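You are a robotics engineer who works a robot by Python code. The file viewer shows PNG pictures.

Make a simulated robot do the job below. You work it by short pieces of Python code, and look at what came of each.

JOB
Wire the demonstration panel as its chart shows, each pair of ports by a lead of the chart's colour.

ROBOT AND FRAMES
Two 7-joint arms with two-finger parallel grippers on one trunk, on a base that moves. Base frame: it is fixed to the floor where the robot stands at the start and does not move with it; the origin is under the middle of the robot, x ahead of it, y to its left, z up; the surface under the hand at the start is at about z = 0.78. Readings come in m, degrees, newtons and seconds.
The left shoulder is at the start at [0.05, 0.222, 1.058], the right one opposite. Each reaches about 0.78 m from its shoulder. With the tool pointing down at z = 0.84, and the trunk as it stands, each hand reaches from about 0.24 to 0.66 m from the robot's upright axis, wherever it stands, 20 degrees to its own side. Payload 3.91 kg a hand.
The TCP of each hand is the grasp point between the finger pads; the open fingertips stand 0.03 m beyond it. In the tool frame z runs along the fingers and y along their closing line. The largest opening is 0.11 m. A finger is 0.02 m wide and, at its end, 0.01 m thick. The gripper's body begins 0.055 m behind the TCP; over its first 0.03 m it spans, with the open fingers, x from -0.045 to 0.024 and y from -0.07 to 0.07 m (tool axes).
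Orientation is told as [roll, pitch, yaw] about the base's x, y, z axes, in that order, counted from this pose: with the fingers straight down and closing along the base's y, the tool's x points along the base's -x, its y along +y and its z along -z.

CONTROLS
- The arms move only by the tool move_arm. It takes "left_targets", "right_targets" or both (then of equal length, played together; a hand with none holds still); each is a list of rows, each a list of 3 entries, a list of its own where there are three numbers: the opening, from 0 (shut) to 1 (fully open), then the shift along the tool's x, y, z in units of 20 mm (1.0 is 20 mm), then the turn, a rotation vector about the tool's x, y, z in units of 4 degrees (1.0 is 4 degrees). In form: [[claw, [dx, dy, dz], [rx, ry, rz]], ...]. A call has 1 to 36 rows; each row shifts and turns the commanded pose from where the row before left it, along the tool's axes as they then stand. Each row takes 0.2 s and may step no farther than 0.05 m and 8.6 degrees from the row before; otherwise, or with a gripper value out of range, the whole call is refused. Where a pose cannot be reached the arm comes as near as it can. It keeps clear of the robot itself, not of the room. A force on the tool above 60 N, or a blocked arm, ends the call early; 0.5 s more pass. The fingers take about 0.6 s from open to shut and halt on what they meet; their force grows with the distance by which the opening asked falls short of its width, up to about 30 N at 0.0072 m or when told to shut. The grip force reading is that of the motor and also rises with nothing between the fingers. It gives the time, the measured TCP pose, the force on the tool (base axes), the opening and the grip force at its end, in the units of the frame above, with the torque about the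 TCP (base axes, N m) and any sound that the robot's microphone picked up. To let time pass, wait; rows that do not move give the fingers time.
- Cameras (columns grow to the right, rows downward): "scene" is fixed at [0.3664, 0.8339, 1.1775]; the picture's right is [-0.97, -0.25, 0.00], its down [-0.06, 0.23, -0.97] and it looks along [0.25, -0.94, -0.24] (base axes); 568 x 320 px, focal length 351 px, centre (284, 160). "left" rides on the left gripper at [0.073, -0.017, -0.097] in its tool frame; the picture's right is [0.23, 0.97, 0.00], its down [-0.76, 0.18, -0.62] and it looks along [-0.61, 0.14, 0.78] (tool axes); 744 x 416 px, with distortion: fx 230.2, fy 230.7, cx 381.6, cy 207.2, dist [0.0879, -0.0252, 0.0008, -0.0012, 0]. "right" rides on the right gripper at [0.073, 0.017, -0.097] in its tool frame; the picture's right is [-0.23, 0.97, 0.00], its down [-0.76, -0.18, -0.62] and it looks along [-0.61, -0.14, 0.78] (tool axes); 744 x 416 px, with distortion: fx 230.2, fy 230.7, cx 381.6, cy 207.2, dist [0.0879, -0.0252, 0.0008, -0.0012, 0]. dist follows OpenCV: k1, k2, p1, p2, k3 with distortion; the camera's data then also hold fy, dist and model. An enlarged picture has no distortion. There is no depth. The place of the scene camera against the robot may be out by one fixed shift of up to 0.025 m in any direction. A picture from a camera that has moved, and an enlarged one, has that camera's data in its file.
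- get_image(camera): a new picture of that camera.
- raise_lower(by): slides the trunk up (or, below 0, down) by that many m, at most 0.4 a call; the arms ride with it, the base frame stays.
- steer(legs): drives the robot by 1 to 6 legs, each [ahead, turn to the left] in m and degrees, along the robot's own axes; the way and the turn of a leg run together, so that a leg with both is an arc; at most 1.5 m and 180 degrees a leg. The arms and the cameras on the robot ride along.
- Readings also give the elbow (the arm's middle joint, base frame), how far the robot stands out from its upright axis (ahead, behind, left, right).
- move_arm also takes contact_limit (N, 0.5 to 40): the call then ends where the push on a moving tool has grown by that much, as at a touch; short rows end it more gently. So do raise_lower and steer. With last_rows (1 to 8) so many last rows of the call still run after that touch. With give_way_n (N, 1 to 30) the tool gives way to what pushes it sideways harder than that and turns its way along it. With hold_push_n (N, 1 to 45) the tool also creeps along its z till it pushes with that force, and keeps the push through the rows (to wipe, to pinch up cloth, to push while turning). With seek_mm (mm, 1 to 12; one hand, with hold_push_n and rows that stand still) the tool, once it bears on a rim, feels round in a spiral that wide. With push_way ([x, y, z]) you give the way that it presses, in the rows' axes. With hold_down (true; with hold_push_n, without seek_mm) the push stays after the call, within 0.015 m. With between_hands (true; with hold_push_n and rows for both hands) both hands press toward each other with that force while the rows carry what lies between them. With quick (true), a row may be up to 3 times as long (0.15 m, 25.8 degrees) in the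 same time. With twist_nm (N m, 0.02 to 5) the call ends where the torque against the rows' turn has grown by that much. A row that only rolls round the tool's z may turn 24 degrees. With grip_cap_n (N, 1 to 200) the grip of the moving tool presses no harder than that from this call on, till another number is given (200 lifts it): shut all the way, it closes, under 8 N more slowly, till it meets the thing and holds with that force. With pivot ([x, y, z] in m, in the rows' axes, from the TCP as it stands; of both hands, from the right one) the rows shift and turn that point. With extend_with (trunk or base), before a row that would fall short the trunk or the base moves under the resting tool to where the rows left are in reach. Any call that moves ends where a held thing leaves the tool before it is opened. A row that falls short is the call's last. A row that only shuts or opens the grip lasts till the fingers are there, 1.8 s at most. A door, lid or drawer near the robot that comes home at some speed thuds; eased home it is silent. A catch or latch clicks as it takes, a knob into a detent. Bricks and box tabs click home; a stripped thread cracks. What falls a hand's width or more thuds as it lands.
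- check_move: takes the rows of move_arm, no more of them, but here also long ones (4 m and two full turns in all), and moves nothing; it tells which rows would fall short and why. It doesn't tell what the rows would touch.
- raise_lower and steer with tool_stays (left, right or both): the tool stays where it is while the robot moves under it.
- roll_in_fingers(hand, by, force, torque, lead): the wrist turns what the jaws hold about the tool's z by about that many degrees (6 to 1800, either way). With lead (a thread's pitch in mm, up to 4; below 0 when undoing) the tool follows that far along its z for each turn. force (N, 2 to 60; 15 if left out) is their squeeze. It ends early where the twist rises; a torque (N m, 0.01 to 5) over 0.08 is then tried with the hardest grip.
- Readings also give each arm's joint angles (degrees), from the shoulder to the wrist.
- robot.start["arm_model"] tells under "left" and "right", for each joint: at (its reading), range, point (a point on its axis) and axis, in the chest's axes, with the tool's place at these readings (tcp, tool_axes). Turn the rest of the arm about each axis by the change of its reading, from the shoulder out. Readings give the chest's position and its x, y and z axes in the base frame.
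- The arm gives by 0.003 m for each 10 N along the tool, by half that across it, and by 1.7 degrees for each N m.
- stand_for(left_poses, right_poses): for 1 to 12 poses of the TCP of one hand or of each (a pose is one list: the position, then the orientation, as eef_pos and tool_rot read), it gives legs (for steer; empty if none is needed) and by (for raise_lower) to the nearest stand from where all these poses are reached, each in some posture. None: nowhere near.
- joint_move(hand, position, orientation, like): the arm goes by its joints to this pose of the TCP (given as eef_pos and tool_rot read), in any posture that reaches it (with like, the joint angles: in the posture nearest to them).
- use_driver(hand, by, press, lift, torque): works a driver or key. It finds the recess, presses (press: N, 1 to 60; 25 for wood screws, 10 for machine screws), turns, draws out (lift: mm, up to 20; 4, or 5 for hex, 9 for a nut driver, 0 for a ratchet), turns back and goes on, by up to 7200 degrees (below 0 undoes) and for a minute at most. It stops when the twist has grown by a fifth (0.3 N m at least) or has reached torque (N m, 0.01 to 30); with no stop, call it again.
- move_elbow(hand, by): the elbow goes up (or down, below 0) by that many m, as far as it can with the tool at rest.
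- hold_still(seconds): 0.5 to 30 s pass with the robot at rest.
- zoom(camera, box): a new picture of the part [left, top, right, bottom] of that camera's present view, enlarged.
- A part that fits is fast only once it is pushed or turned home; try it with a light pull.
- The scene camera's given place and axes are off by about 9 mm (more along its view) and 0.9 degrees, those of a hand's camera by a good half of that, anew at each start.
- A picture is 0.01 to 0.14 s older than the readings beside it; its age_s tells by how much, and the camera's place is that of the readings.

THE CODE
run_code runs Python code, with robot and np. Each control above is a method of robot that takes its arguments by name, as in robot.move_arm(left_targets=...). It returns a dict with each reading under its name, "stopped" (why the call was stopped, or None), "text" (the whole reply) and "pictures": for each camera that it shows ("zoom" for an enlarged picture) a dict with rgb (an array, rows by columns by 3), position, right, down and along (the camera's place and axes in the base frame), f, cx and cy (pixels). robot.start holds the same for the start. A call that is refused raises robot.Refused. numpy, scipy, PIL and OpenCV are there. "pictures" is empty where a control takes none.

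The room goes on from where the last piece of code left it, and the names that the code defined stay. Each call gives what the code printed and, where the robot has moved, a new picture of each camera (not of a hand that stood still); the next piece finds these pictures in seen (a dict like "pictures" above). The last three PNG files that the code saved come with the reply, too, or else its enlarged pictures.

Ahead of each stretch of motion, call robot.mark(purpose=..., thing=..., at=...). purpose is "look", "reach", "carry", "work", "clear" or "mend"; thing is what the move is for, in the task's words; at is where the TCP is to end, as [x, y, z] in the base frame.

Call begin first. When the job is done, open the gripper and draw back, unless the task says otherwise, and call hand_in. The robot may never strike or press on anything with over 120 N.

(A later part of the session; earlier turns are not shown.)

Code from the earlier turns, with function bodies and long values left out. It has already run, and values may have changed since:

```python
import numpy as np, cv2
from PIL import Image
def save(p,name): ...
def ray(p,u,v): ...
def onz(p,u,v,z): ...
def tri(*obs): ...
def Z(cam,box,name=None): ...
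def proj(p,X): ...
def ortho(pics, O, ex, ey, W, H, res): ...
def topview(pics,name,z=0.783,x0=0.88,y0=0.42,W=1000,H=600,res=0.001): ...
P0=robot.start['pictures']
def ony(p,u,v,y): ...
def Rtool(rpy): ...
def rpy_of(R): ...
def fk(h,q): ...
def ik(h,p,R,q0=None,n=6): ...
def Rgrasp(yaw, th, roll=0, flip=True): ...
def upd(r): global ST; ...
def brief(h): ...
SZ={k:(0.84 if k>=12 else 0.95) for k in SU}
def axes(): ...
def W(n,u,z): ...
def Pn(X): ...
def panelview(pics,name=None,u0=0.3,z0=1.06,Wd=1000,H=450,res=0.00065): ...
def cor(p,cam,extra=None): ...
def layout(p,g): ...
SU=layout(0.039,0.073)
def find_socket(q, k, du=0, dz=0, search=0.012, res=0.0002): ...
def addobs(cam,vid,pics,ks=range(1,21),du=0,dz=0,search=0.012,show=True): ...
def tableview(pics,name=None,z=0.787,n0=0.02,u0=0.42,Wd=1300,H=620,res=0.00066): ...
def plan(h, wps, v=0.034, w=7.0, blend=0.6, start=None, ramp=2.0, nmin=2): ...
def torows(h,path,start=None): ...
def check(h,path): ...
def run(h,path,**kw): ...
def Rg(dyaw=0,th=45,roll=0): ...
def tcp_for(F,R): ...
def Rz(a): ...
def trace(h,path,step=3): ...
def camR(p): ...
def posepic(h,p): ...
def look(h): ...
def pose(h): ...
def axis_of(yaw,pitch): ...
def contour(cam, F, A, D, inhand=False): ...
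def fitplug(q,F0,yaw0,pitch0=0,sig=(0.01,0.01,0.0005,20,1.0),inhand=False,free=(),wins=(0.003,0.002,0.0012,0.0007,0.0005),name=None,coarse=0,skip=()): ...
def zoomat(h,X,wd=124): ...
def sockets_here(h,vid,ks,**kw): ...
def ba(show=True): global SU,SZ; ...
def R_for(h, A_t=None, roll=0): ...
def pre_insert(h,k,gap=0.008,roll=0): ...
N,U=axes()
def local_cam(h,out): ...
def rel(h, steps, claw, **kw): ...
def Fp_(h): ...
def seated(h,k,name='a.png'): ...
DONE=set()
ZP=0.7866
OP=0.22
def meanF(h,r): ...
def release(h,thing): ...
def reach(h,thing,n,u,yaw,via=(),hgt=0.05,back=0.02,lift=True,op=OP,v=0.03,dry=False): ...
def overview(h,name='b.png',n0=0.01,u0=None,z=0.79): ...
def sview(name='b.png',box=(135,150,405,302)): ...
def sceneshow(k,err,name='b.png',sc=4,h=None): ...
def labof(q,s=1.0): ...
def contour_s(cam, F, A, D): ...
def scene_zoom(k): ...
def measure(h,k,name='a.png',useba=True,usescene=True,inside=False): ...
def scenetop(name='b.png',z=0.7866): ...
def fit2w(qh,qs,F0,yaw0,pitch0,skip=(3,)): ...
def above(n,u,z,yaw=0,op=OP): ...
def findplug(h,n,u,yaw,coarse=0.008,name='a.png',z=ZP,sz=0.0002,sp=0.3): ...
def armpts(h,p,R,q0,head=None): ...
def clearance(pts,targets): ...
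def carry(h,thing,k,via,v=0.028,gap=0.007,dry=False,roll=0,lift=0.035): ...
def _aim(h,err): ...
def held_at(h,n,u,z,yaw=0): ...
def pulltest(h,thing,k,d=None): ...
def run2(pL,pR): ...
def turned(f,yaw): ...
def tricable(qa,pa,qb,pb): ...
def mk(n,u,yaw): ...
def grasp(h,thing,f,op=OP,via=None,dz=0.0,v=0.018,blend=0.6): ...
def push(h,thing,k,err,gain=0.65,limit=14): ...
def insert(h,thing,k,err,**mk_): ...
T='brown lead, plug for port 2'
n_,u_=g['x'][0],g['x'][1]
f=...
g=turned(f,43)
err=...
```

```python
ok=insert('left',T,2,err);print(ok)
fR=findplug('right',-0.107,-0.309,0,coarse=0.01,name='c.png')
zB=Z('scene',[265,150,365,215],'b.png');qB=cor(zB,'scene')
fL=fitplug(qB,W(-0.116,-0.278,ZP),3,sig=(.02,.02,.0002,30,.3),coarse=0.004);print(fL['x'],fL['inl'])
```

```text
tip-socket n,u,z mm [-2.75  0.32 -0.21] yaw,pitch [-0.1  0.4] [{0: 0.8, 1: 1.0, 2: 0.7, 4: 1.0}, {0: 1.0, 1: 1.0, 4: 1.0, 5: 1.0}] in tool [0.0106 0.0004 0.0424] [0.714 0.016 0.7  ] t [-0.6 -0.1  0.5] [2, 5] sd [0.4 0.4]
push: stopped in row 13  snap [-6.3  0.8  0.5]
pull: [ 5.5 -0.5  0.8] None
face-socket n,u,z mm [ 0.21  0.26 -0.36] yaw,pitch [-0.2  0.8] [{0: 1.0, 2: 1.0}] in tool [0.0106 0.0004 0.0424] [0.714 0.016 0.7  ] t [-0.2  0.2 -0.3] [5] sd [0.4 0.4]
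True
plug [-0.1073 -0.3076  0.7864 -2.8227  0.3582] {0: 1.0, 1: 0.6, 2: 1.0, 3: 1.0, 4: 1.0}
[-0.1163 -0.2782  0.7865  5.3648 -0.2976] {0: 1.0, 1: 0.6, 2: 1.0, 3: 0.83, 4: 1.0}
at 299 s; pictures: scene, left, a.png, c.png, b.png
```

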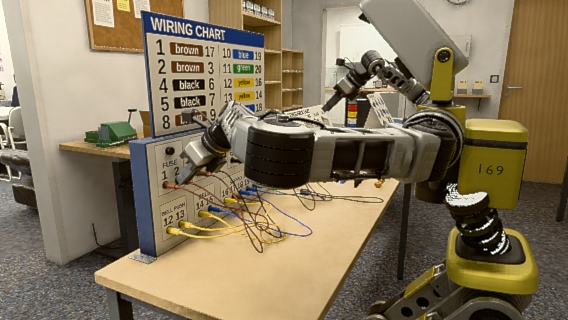

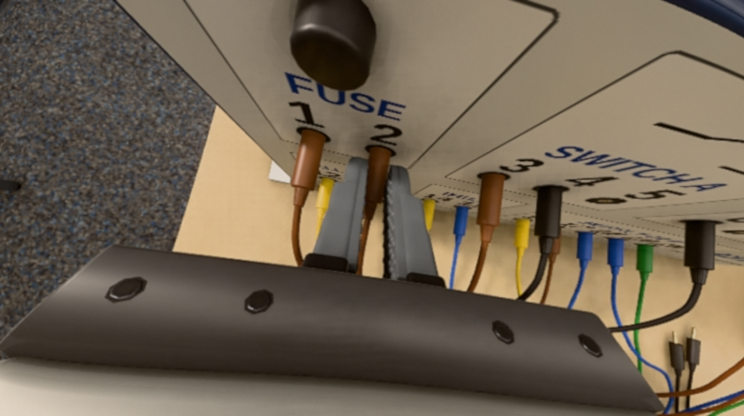

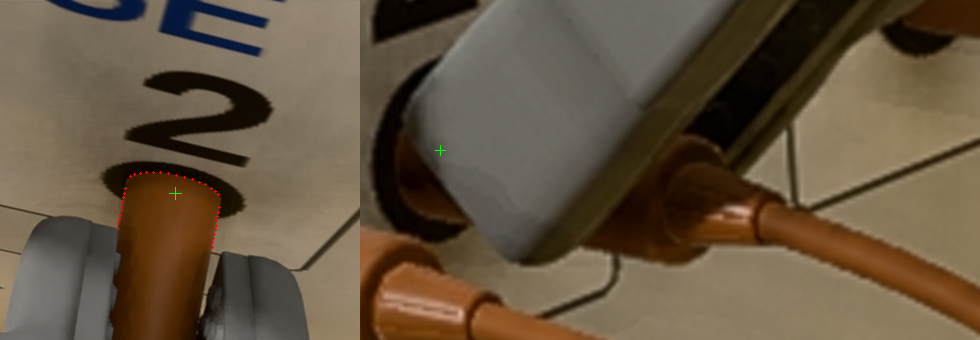

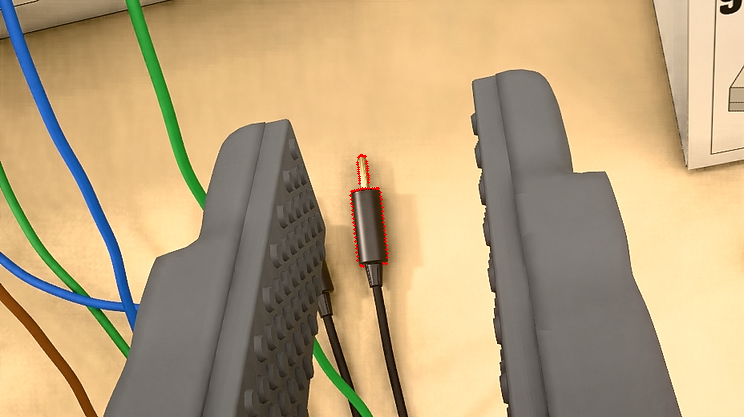

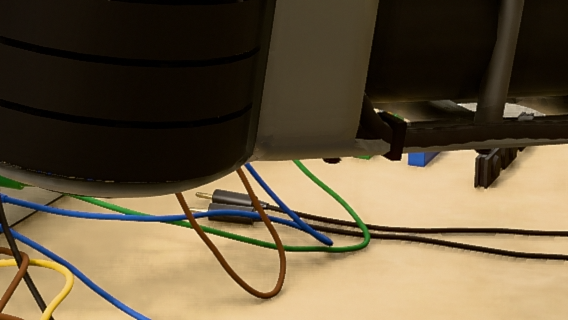

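```python
T='black lead, plug for port 7'
release('left','brown lead, port 2')
p,R=pose('left');park=(W(-0.17,0.25,1.14),Rg(0,45),OP)
pathL=plan('left',[(p+[0,0,0.032]-0.03*N,R,OP),park],v=0.03)
preR=above(-0.116,-0.305,0.89,3,0.2)
pathR=plan('right',[above(-0.13,-0.32,0.99,2,0.2),preR],v=0.028)
robot.mark(purpose='reach',thing=T,at=preR[0].round(3).tolist())
if run2(pathL,pathR):
    zA=Z('right',[200,40,500,290],'a.png');zB=Z('scene',[262,140,362,215],'b.png');look('left');zC=Z('left',[540,150,700,300],'c.png')
```

```text
left t 302.0 pos [0.6559, 0.2165, 1.1399] rot [-0.4, 44.7, 167.7] F [0.3, -0.2, 0.3] open 0.0249 grip 0.0 q [123.2, 76.6, -78.6, 118.2, -92.9, 91.9, 41.7] stopped None
right t 302.0 pos [0.5583, -0.3295, 0.9082] rot [0.2, 45.1, 171.1] F [-0.9, -0.2, -0.4] open 0.0229 grip 0.0 q [96.0, 67.0, -99.9, 136.2, -135.0, 69.4, 75.3] stopped None
at 302 s; pictures: scene, right, left, a.png, b.png, c.png
```

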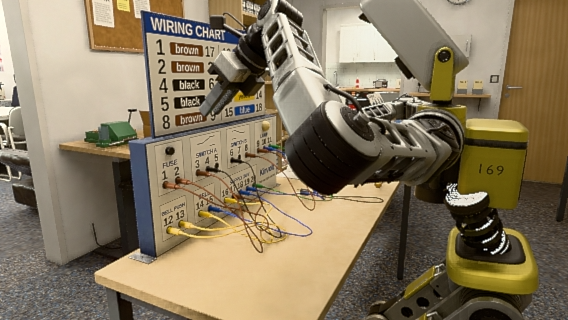

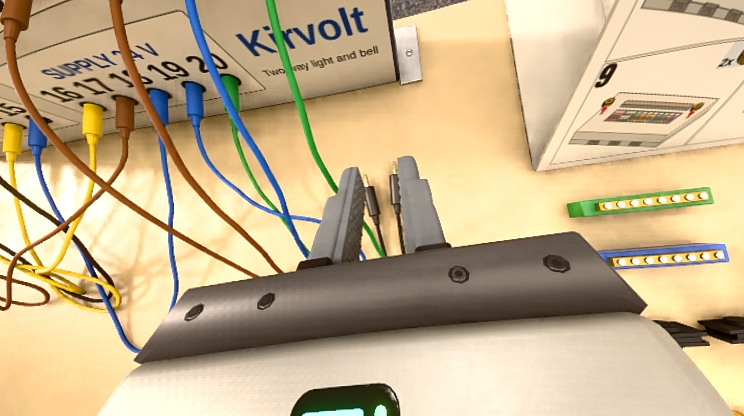

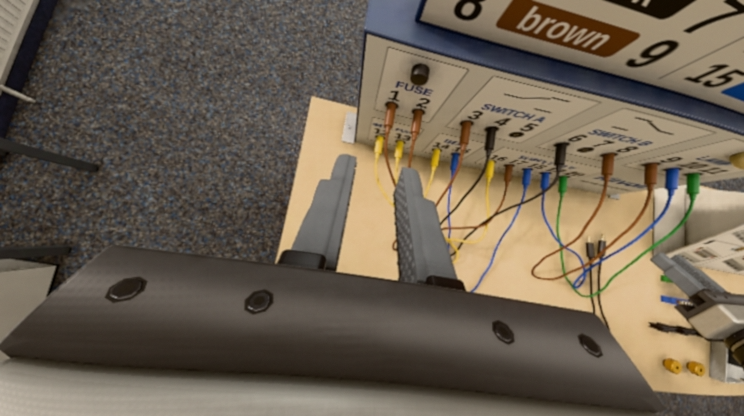

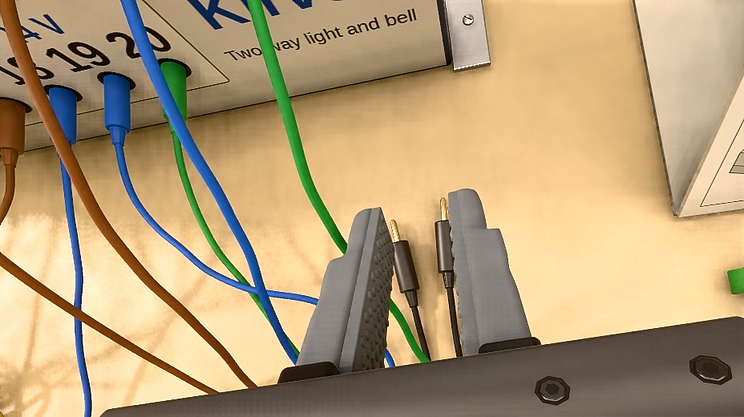

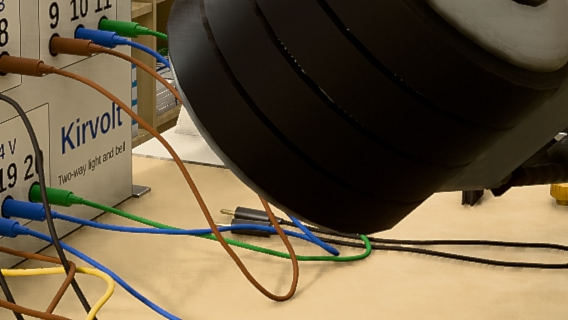

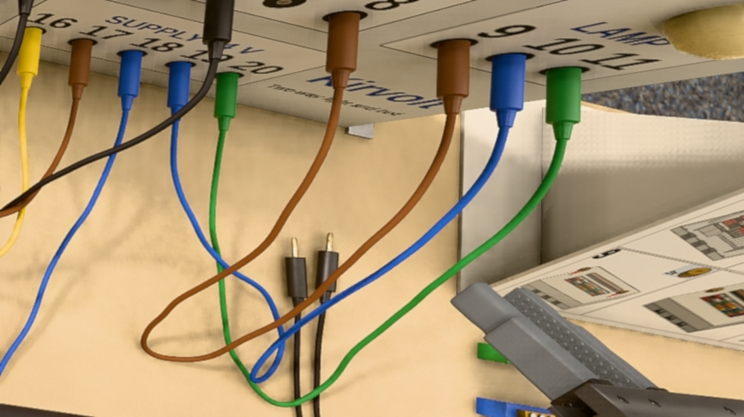

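```python
qA,qC=cor(zA,'right'),cor(zC,'left')
print('green11');print(tricable(qA,[(260,20),(280,90),(300,165),(322,210),(342,245),(392,305),(410,335),(424,358)],qC,[(562,145),(545,190),(510,228),(460,265),(400,312),(355,350),(330,380),(295,403),(265,392)]).round(3))
print('blue10');print(tricable(qA,[(135,15),(165,100),(205,170),(235,225),(258,285),(280,335),(295,358)],qC,[(505,130),(490,170),(450,212),(390,265),(330,303),(285,335),(255,372)]).round(3))
fL=findplug('right',-0.1163,-0.278,5,coarse=0.003,name='a.png');fR=findplug('right',-0.1073,-0.3076,-3,coarse=0.003,name=None)
```

```text
green11
[[-0.075 -0.27   0.932  1.024]
 [-0.091 -0.27   0.922  0.618]
 [-0.109 -0.268  0.906  0.792]
 [-0.122 -0.269  0.893  0.675]
 [-0.134 -0.271  0.88   0.507]
 [-0.158 -0.282  0.848  0.564]
 [-0.174 -0.286  0.831  0.209]
 [-0.187 -0.29   0.818  0.545]]
blue10
[[-0.066 -0.231  0.935  0.564]
 [-0.086 -0.229  0.922  0.782]
 [-0.104 -0.23   0.905  0.419]
 [-0.122 -0.231  0.889  0.652]
 [-0.143 -0.225  0.866  0.491]
 [-0.167 -0.221  0.843  0.469]
 [-0.18  -0.221  0.829  0.354]]
plug [-0.1157 -0.2755  0.7865  7.6414  0.2065] {0: 0.72, 1: 0.5, 2: 1.0, 3: 0.67, 4: 1.0}
plug [-0.1064 -0.307   0.7865 -2.902   0.2255] {0: 0.5, 1: 0.65, 2: 0.67, 3: 0.67, 4: 0.71}
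at 302 s; pictures: a.png
```

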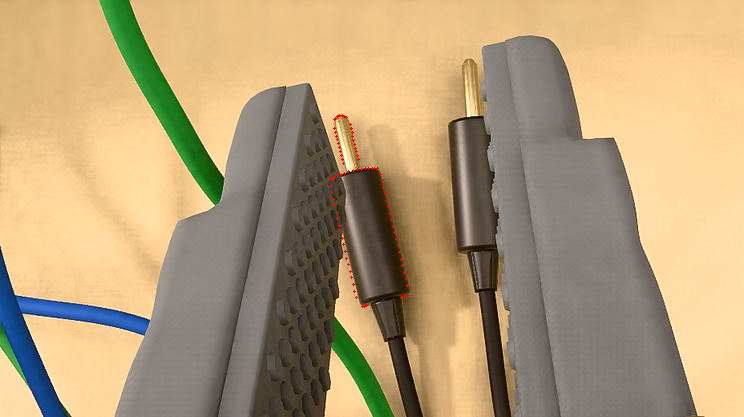

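```python
n_,u_,yw=fL['x'][0],fL['x'][1]-0.0005,6.5;op=0.175
path=plan('right',[above(n_,-0.318,0.85,4,op),above(n_,-0.318,ZP+0.018,5,op),above(n_,u_,ZP+0.017,yw,op)],v=0.018,blend=0.3)
c=check('right',path);print(c)
if 'every row' in c:
    robot.mark(purpose='reach',thing=T,at=tcp_for(W(n_,u_,ZP),Rg(yw)).round(3).tolist())
    r=run('right',path);brief('right')
    f=findplug('right',n_,u_,yw,coarse=0.004);look('left');zC=Z('left',[540,190,680,320],'c.png')
```

```text
every row is in reach
right t 304.5 pos [0.5682, -0.304, 0.8279] rot [-0.2, 44.9, 174.2] F [0.2, 0.4, 0.1] open 0.0199 grip 0.0 q [83.3, 60.8, -104.9, 131.7, -152.5, 63.9, 82.5] stopped None
plug [-0.1157 -0.276   0.7865  8.4558  0.2284] {0: 0.5, 1: 0.55, 2: 1.0, 3: 1.0, 4: 1.0}
at 305 s; pictures: scene, right, a.png, c.png
```

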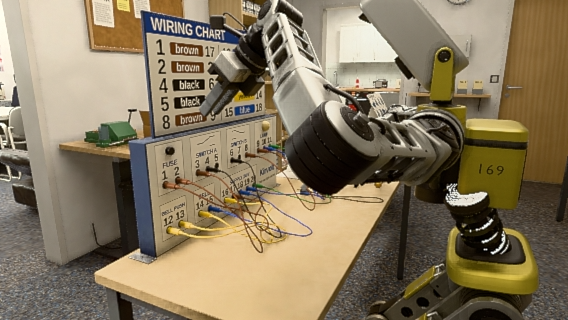

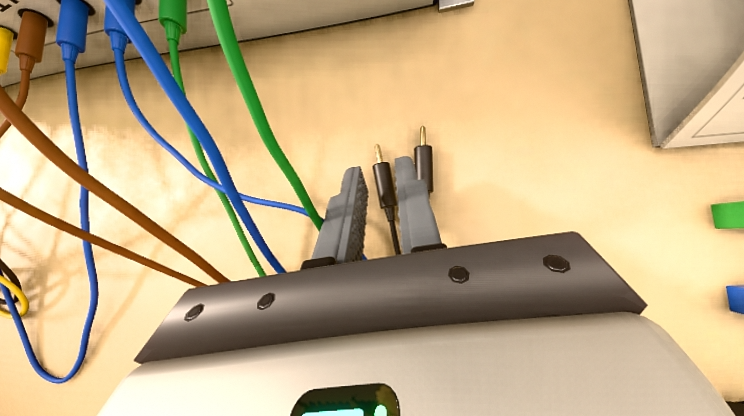

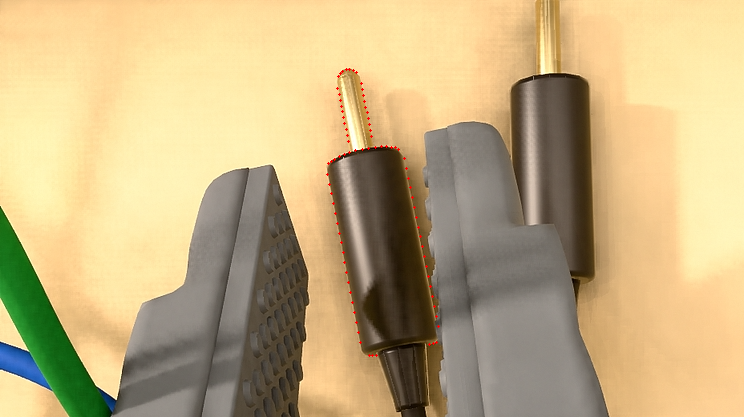

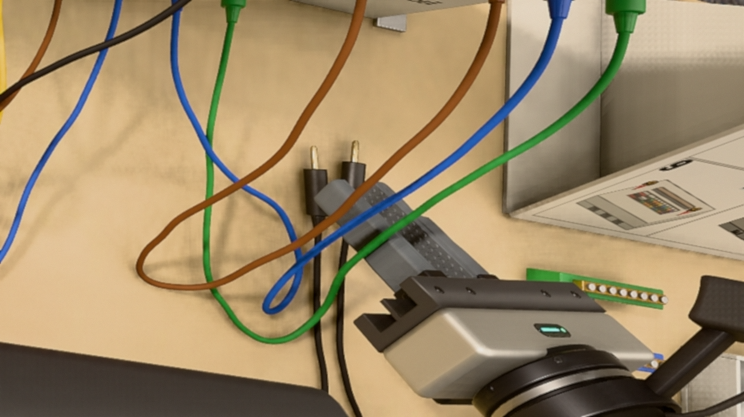

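```python
if grasp('right',T,f,op=0.175,via=[above(f['x'][0],f['x'][1],ZP+0.014,f['x'][3],0.175)],v=0.009,blend=0.2):
    if carry('right',T,7,[(-0.116,-0.279,0.812,8),(-0.122,-0.312,0.835,6),(-0.122,-0.315,0.93,4),(-0.115,-0.27,1.01),(-0.095,-0.13,1.005),(-0.065,-0.083,0.975)],lift=0,v=0.026):
        err=measure('right',7);look('left');zC=Z('left',[520,190,700,350],'b.png')
```

```text
right t 306.3 pos [0.5655, -0.3036, 0.8086] rot [-0.2, 44.8, 176.3] F [-0.2, 0.2, -0.1] open 0.0115 grip 29.8 q [80.3, 61.0, -105.9, 130.4, -156.3, 60.5, 82.0] stopped None
held [0.0105 0.0002 0.0413] [0.71  0.01  0.704] [{0: 0.8, 1: 1.0, 2: 1.0, 4: 0.4}]
right t 311.8 pos [0.6948, -0.1253, 0.9669] rot [0.2, 45.1, 168.7] F [0.2, 0.0, -0.3] open 0.0115 grip 30.1 q [103.4, 14.2, -96.6, 97.9, -122.7, 80.3, 87.1] stopped None
tip-socket n,u,z mm [-9.95 -0.33  0.78] yaw,pitch [0.9 0.2] [{0: 0.9, 1: 1.0, 2: 0.9, 4: 0.9}, {0: 1.0, 1: 1.0, 4: 1.0, 5: 1.0}] in tool [0.0107 0.0003 0.0406] [ 0.709 -0.004  0.706] t [-0.9  0.5 -1.4] [5, 7] sd [0.4 0.4]
at 312 s; pictures: scene, right, c.png, a.png, b.png
```

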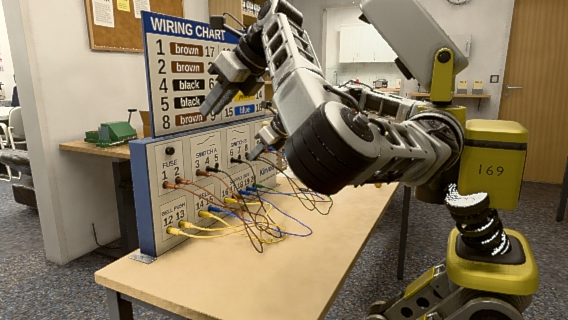

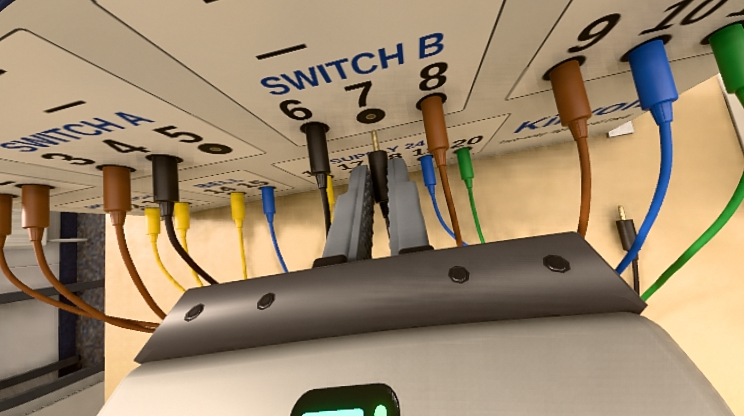

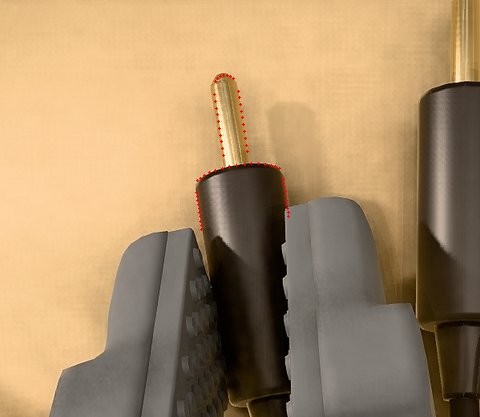

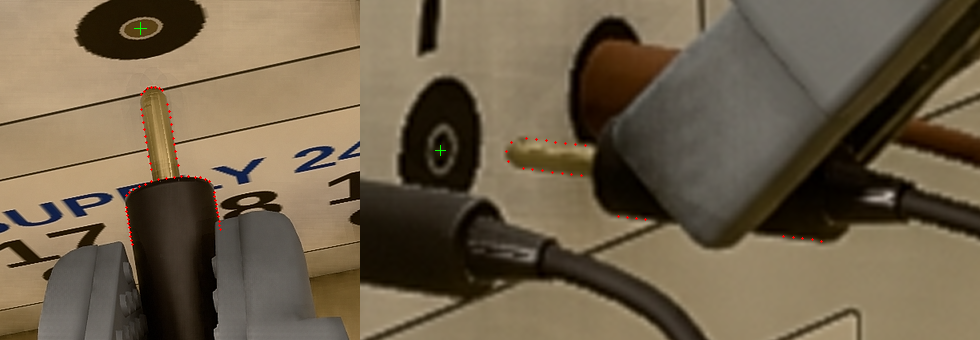

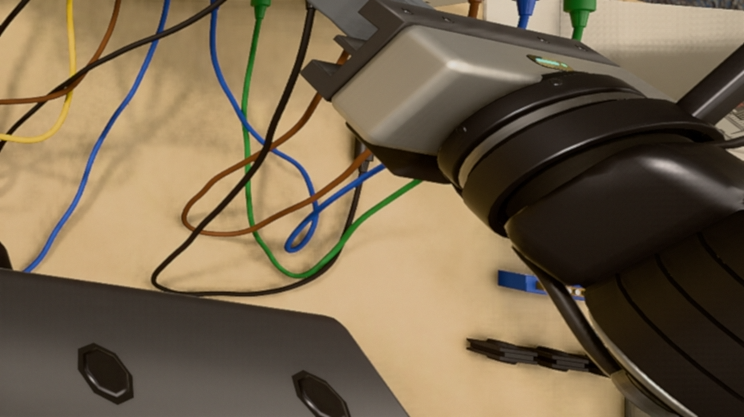

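```python
ok=insert('right',T,7,err);print(ok)
zB=Z('scene',[262,160,362,222],'b.png')
look('right');zA=Z('right',[560,160,744,300],'c.png')
```

```text
tip-socket n,u,z mm [-2.38  0.38 -0.01] yaw,pitch [0.9 0.2] [{0: 0.8, 1: 1.0, 2: 0.9, 4: 1.0}, {0: 1.0, 1: 0.9, 4: 1.0, 5: 1.0}] in tool [0.0108 0.0003 0.0404] [ 0.71  -0.005  0.705] t [-0.5 -0.8  0.8] [5, 7] sd [0.4 0.4]
push: stopped in row 13  snap [-3.2 -0.9 -0.9]
pull: [ 2.2  1.3 -2.7] None
face-socket n,u,z mm [-0.12 -0.1  -0.29] yaw,pitch [0.4 0.1] [{0: 0.8, 2: 0.6}] in tool [0.0108 0.0003 0.0404] [ 0.71  -0.005  0.705] t [-1.1  0.9  0.3] [5] sd [0.4 0.4]
True
at 317 s; pictures: scene, right, a.png, b.png, c.png
```

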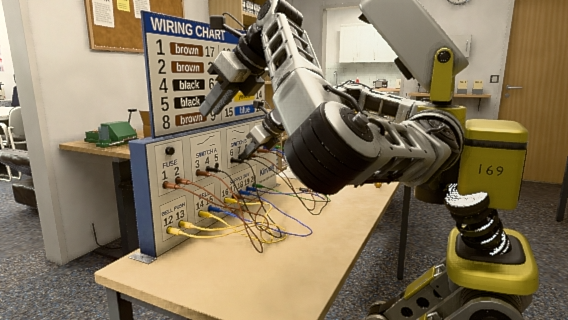

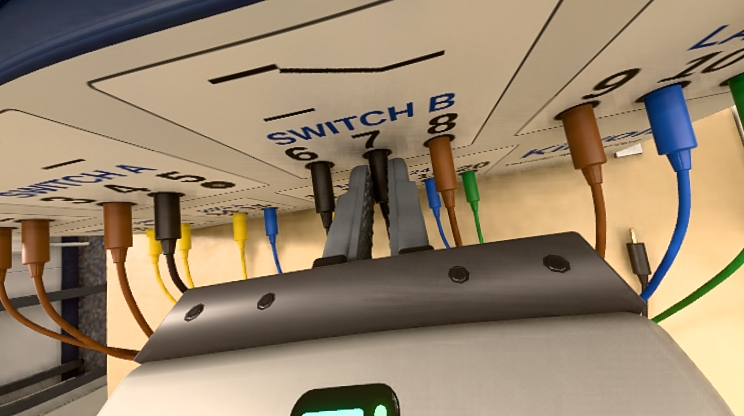

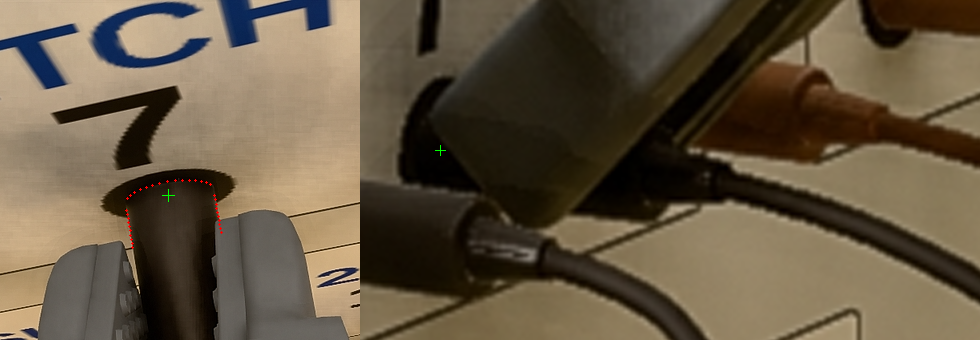

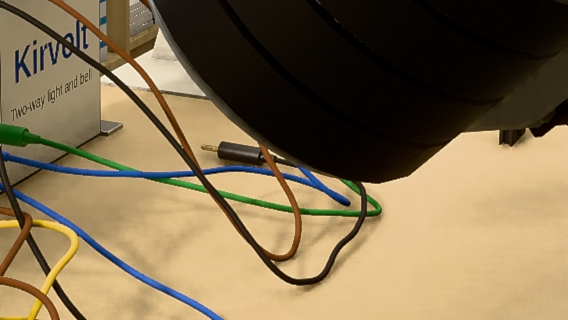

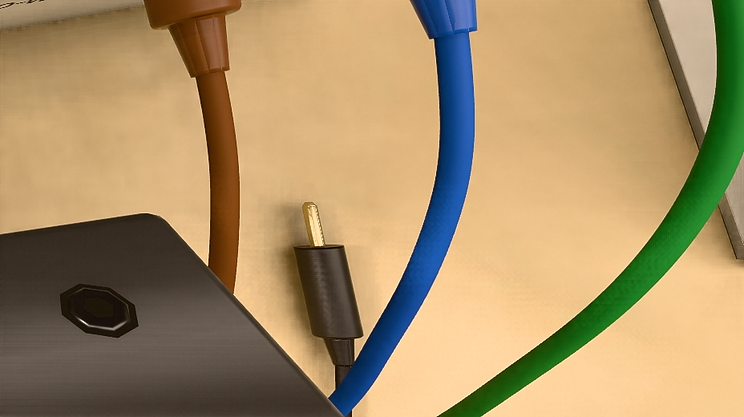

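```python
qA=cor(zA,'right');a=Pn(onz(qA,310,204,ZP));b=Pn(onz(qA,343,363,ZP));yw=np.degrees(np.arctan2(a[1]-b[1],a[0]-b[0]));print(a,b,yw)
F0=Pn(W(*a)-0.016*axis_of(yw,0));f=findplug('right',F0[0],F0[1],yw,coarse=0.006,name=None);n_,u_,yw=f['x'][0],f['x'][1],f['x'][3]
T='black lead, plug for port 5'
if f['inl'][2]>0.6:
    release('right','black lead, port 7')
    if reach('right',T,n_,u_-0.015,yw,via=[above(-0.075,-0.2,0.99,yw/3),above(n_,u_-0.012,0.97,yw)],hgt=0.095,back=0.0,v=0.032):
        f=findplug('right',n_,u_,yw,coarse=0.004);zA=Z('right',[200,40,500,290],'c.png');look('left');zC=Z('left',[540,170,700,330],'b.png')
```

```text
[-0.0817 -0.3181  0.7866] [-0.1381 -0.3149  0.7866] -3.299173012633317
plug [-0.0967 -0.3173  0.7863 -2.2331  0.1553] {0: 0.5, 1: 1.0, 2: 1.0, 3: 0.83, 4: 1.0}
right t 320.6 pos [0.5719, -0.3576, 0.9025] rot [0.3, 45.2, 166.4] F [0.2, -0.9, 0.5] open 0.0245 grip 0.1 q [98.6, 67.4, -104.1, 132.0, -135.8, 67.9, 76.8] stopped None
plug [-0.0981 -0.315   0.7864 -2.4195  0.4006] {0: 0.53, 1: 0.65, 2: 1.0, 3: 0.33, 4: 1.0}
at 321 s; pictures: scene, right, a.png, c.png, b.png
```

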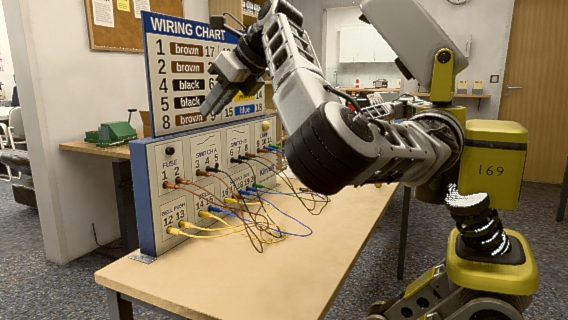

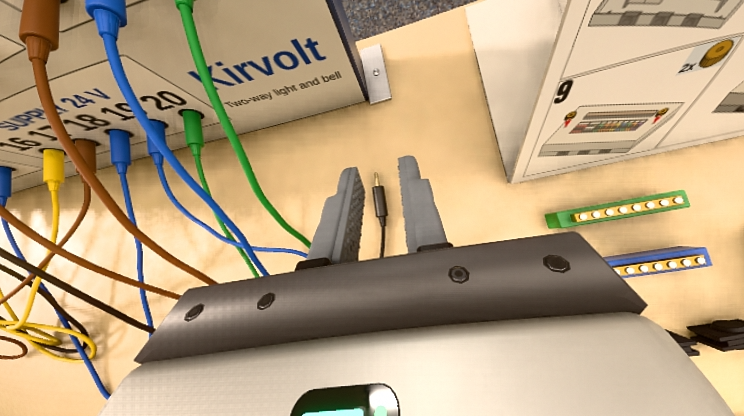

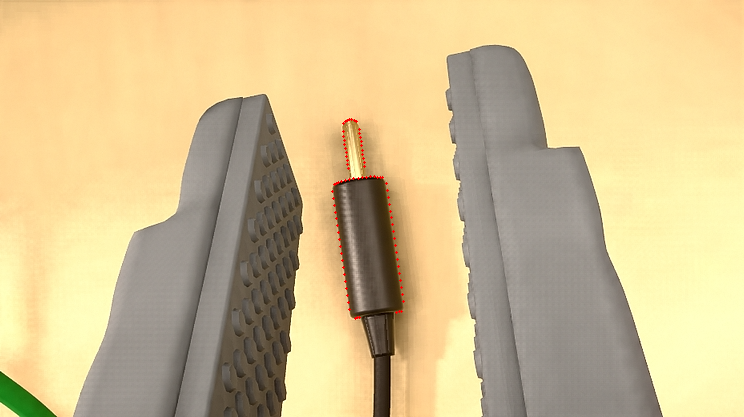

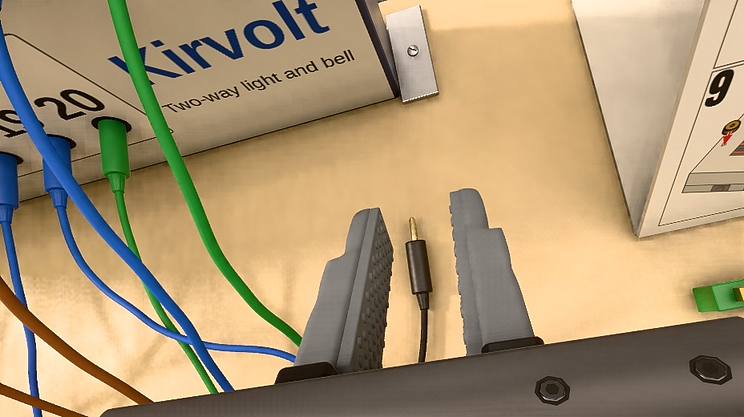

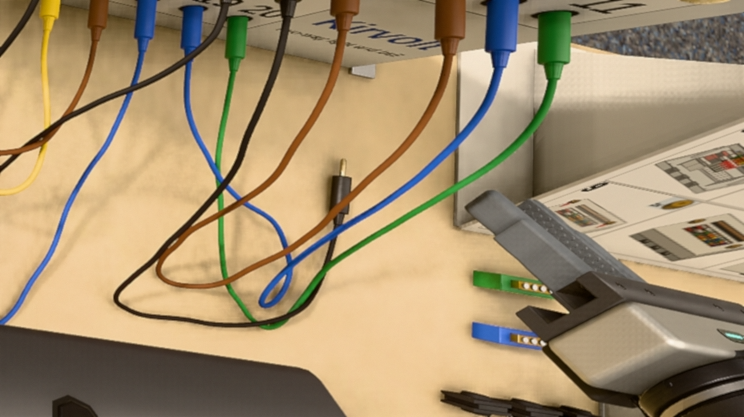

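```python
n_,u_,yw=f['x'][0],f['x'][1],f['x'][3]
if grasp('right',T,f,op=0.21,via=[above(n_,u_-0.012,ZP+0.04,yw,0.21),above(n_,u_,ZP+0.018,yw,0.21)],v=0.016,blend=0.4):
    if carry('right',T,5,[(-0.103,-0.322,0.93,-2),(-0.11,-0.27,1.02),(-0.11,-0.1,1.04),(-0.075,0.022,0.99)],v=0.03):
        err=measure('right',5);look('left');zC=Z('left',[400,120,720,330],'b.png')
```

```text
right t 323.2 pos [0.577, -0.3406, 0.8091] rot [-0.1, 45.1, 165.3] F [0.8, 0.4, 0.4] open 0.0112 grip 30.1 q [84.3, 60.3, -109.1, 126.8, -155.0, 64.8, 89.7] stopped None
held [0.0093 0.0006 0.0401] [0.707 0.006 0.708] [{0: 0.8, 1: 0.9, 2: 1.0, 4: 1.0}]
right t 328.9 pos [0.7251, -0.0169, 0.9676] rot [0.0, 44.9, 168.4] F [0.1, -0.3, -0.7] open 0.0112 grip 29.8 q [104.4, -8.1, -98.5, 74.6, -118.4, 78.4, 87.0] stopped None
tip-socket n,u,z mm [-4.93 -1.49 -1.05] yaw,pitch [-0.2 -0. ] [{0: 0.8, 1: 1.0, 2: 1.0, 4: 1.0}, {0: 1.0, 1: 1.0, 4: 1.0, 5: 1.0}] in tool [0.0095 0.0007 0.0395] [0.71  0.009 0.704] t [-0.3 -1.5 -0.3] [5] sd [0.4 0.4]
at 329 s; pictures: scene, right, c.png, a.png, b.png
```

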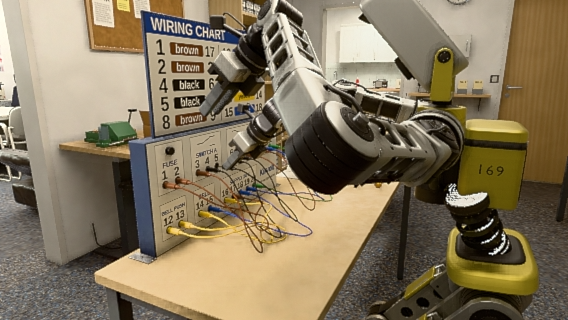

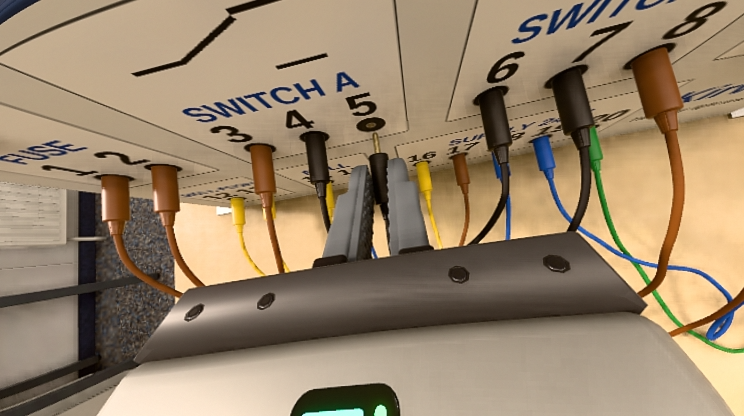

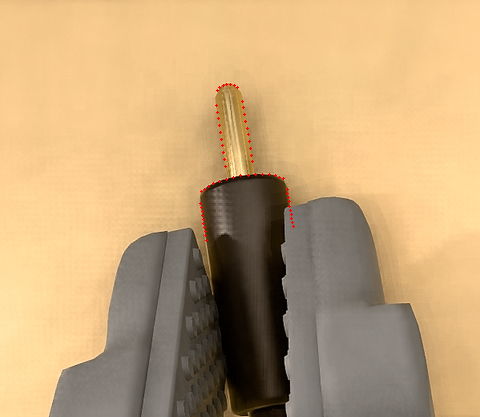

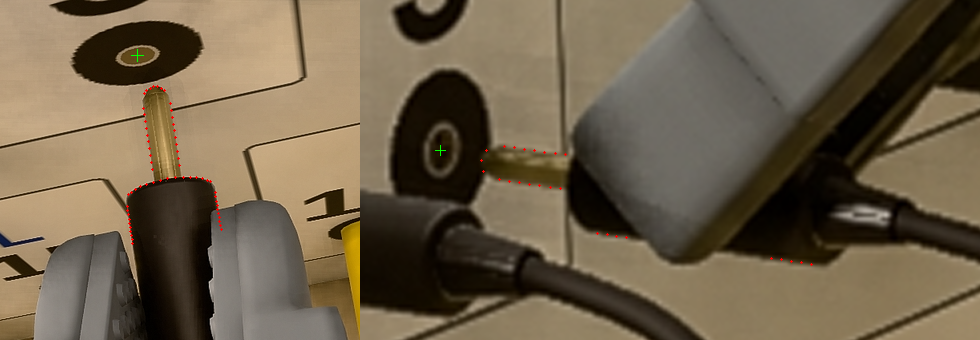

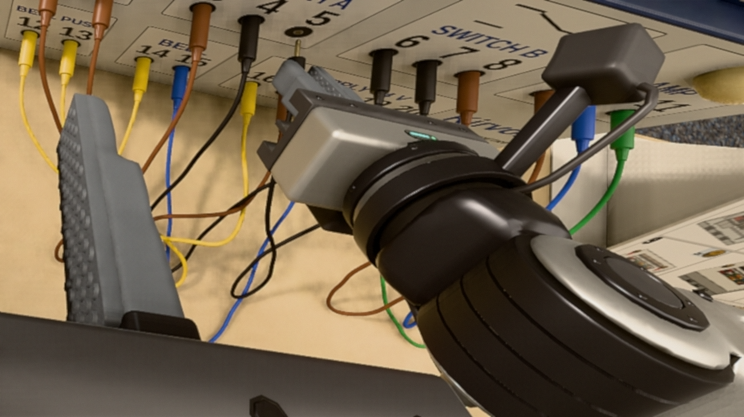

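```python
ok=insert('right',T,5,err);print(ok,sorted(DONE))
```

```text
tip-socket n,u,z mm [-2.8  -0.59 -0.03] yaw,pitch [-0.3  0.1] [{0: 0.8, 1: 1.0, 2: 1.0, 4: 1.0}, {0: 1.0, 1: 0.9, 4: 0.7, 5: 1.0}] in tool [0.0092 0.0007 0.0402] [0.71  0.012 0.704] t [ 0.2 -0.1  0.1] [5] sd [0.4 0.4]
push: stopped in row 14  snap [-2.5 -2.   1.5]
pull: [ 2.6 -0.8  1.6] None
face-socket n,u,z mm [1.47 0.44 1.39] yaw,pitch [-0.4  0.4] [{0: 0.7, 2: 0.3}] in tool [0.0092 0.0007 0.0402] [0.71  0.012 0.704] t [0. 0. 0.] [] sd [0.4 0.4]
True [1, 2, 3, 4, 5, 6, 7, 8, 9, 10, 11, 12, 13, 14, 15, 16, 17, 18, 19, 20]
at 334 s; pictures: scene, right, c.png, a.png
```

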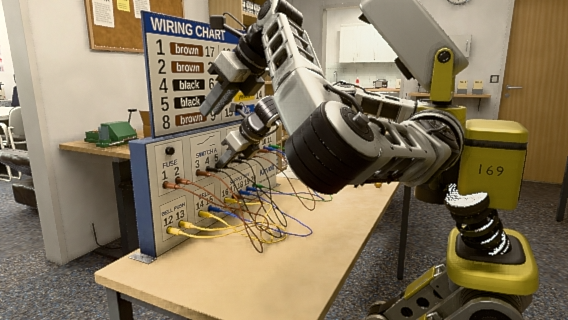

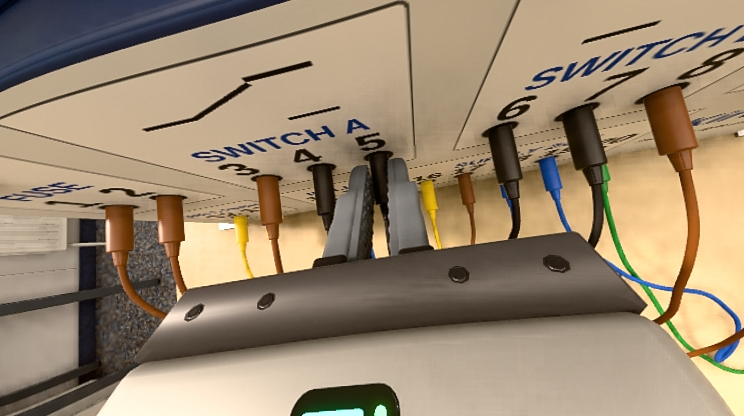

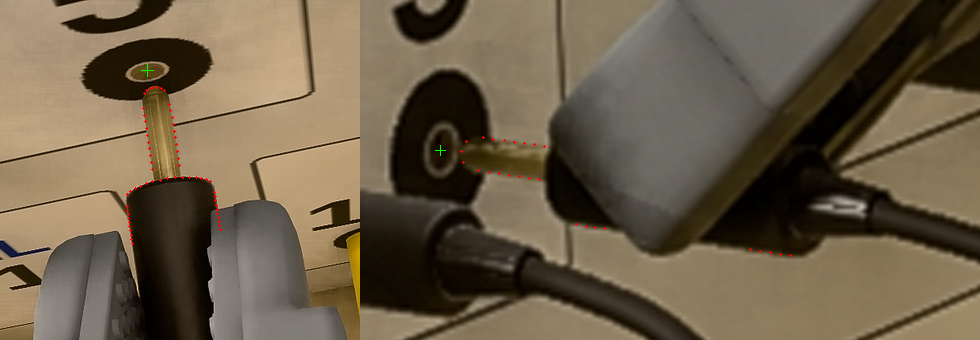

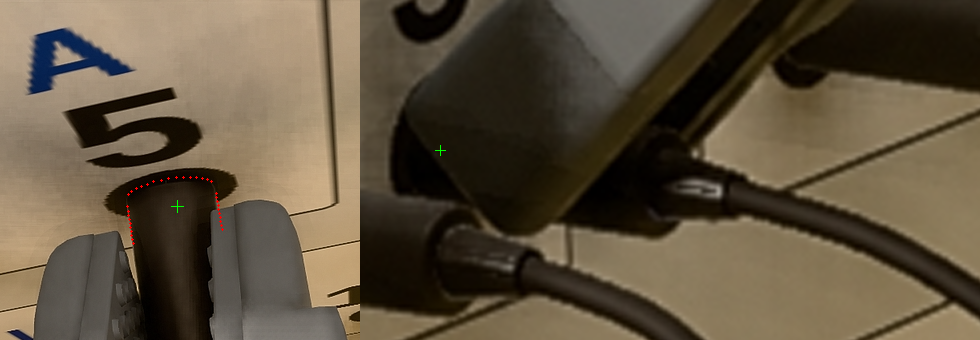

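```python
release('right','black lead, port 5')
p,R=pose('right');endR=(W(-0.2,-0.13,1.10),Rg(0,45),1.0)
pathR=plan('right',[(p+[0,0,0.034]-0.03*N,R,OP),(W(-0.12,-0.02,1.04),Rg(),0.4),endR],v=0.028)
pl,Rl=pose('left');n=len(pathR)
pathL=[(pl,Rl,OP+(1-OP)*min(1,(i+1)/5)) for i in range(n)]
robot.mark(purpose='clear',thing='the wired panel',at=endR[0].round(3).tolist())
run2(pathL,pathR)
look('right');look('left')
Z('scene',[140,150,250,250],'a.png');Z('scene',[205,130,315,225],'b.png');Z('right',[170,0,620,260],'c.png');
```

```text
left t 337.9 pos [0.6558, 0.2167, 1.1401] rot [-0.4, 44.7, 167.7] F [-0.6, -0.5, 0.4] open 0.1098 grip 0.1 q [124.0, 76.2, -79.0, 117.8, -92.6, 92.2, 41.6] stopped None
right t 337.9 pos [0.5501, -0.1488, 1.1011] rot [-0.3, 44.8, 167.8] F [0.4, -0.4, -0.7] open 0.1102 grip 0.0 q [121.9, 25.8, -80.8, 120.4, -98.4, 98.1, 92.5] stopped None
at 338 s; pictures: scene, right, left, a.png, b.png, c.png
```

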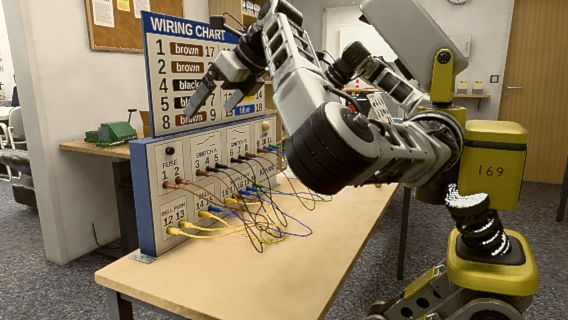

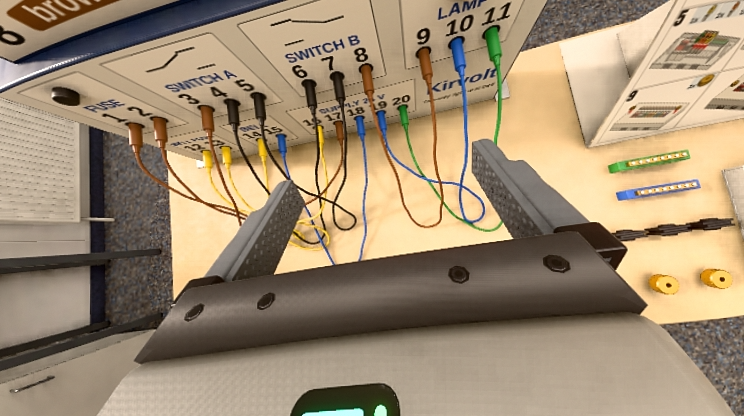

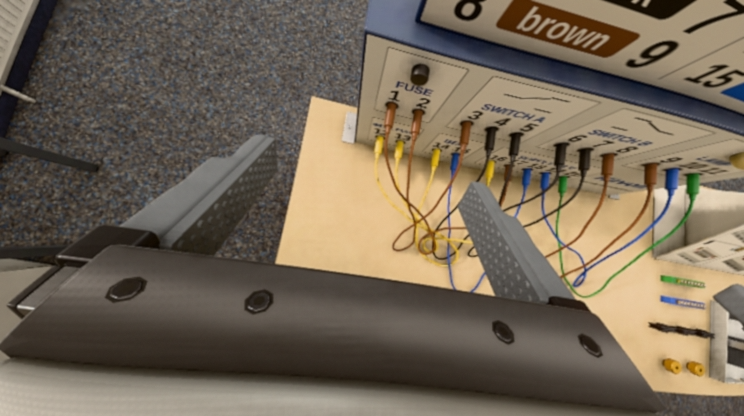

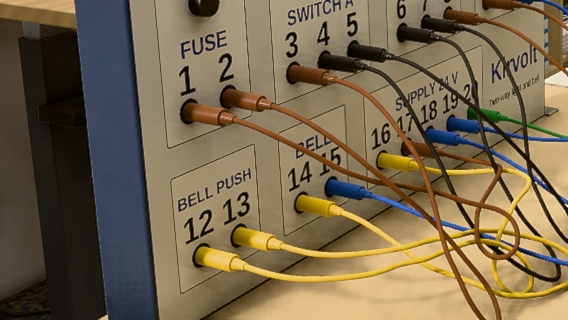

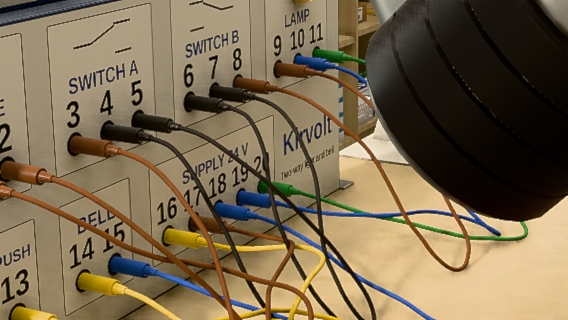

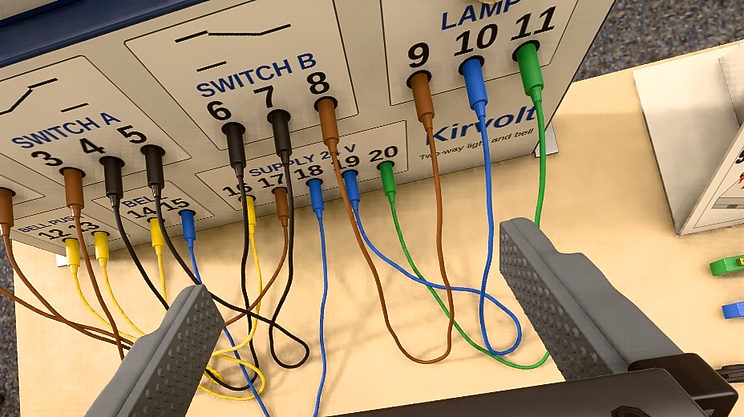

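```python
tiles=[]
for k in range(1,21):
    C=W(-0.018,SU[k],SZ[k]);uv=proj(cor(P0['scene'],'scene'),C)[0]
    q=cor(Z('scene',[uv[0]-47.3,uv[1]-26.6,uv[0]+47.3,uv[1]+26.6]),'scene');q['cx']+=0.4;q['cy']+=0.4
    im=cv2.resize(q['rgb'],None,fx=2,fy=2,interpolation=cv2.INTER_CUBIC);N,U=axes()
    an=np.linspace(0,2*np.pi,20,endpoint=False)
    for a in proj(q,W(-0.0318,SU[k],SZ[k])+0.0065*(np.outer(np.cos(an),U)+np.outer(np.sin(an),[0,0,1]))):
        cv2.circle(im,tuple(np.round((a+0.5)*2-0.5).astype(int).tolist()),1,(255,0,255),-1)
    c=(proj(q,C)[0]*2).astype(int);t=im[c[1]-70:c[1]+70,c[0]-125:c[0]+135].copy();cv2.putText(t,str(k),(4,134),0,0.6,(255,255,255),2);tiles.append(t)
Image.fromarray(np.vstack([np.hstack(tiles[i:i+5]) for i in range(0,20,5)])).save('a.png')
Z('scene',[270,90,450,200],'b.png');Z('right',[540,20,744,320],'c.png');
```

```text
at 338 s; pictures: a.png, b.png, c.png
```

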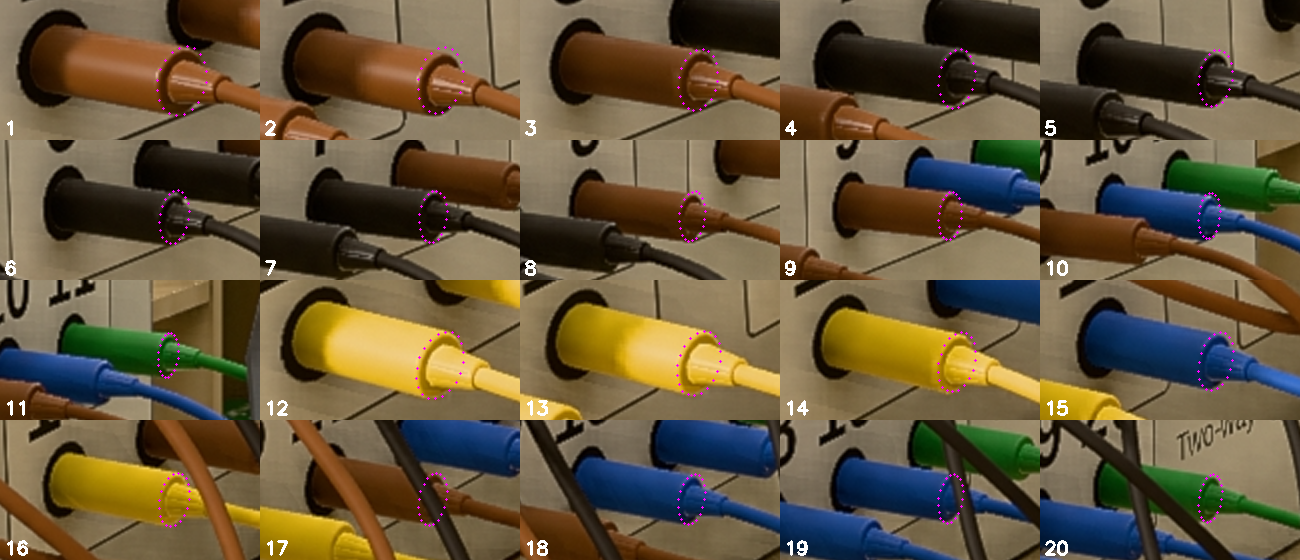

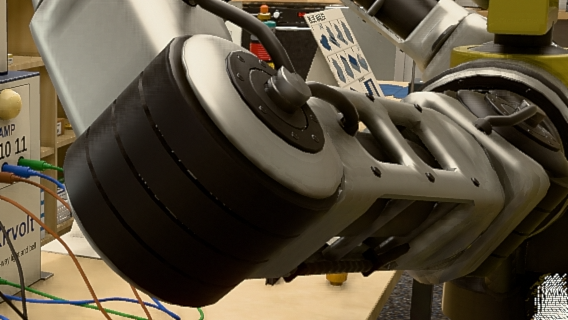

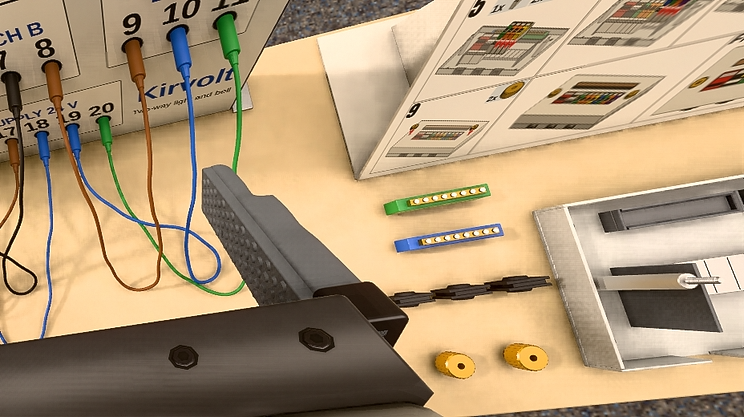

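Request:
hand_in()

```text
Handed in.
```

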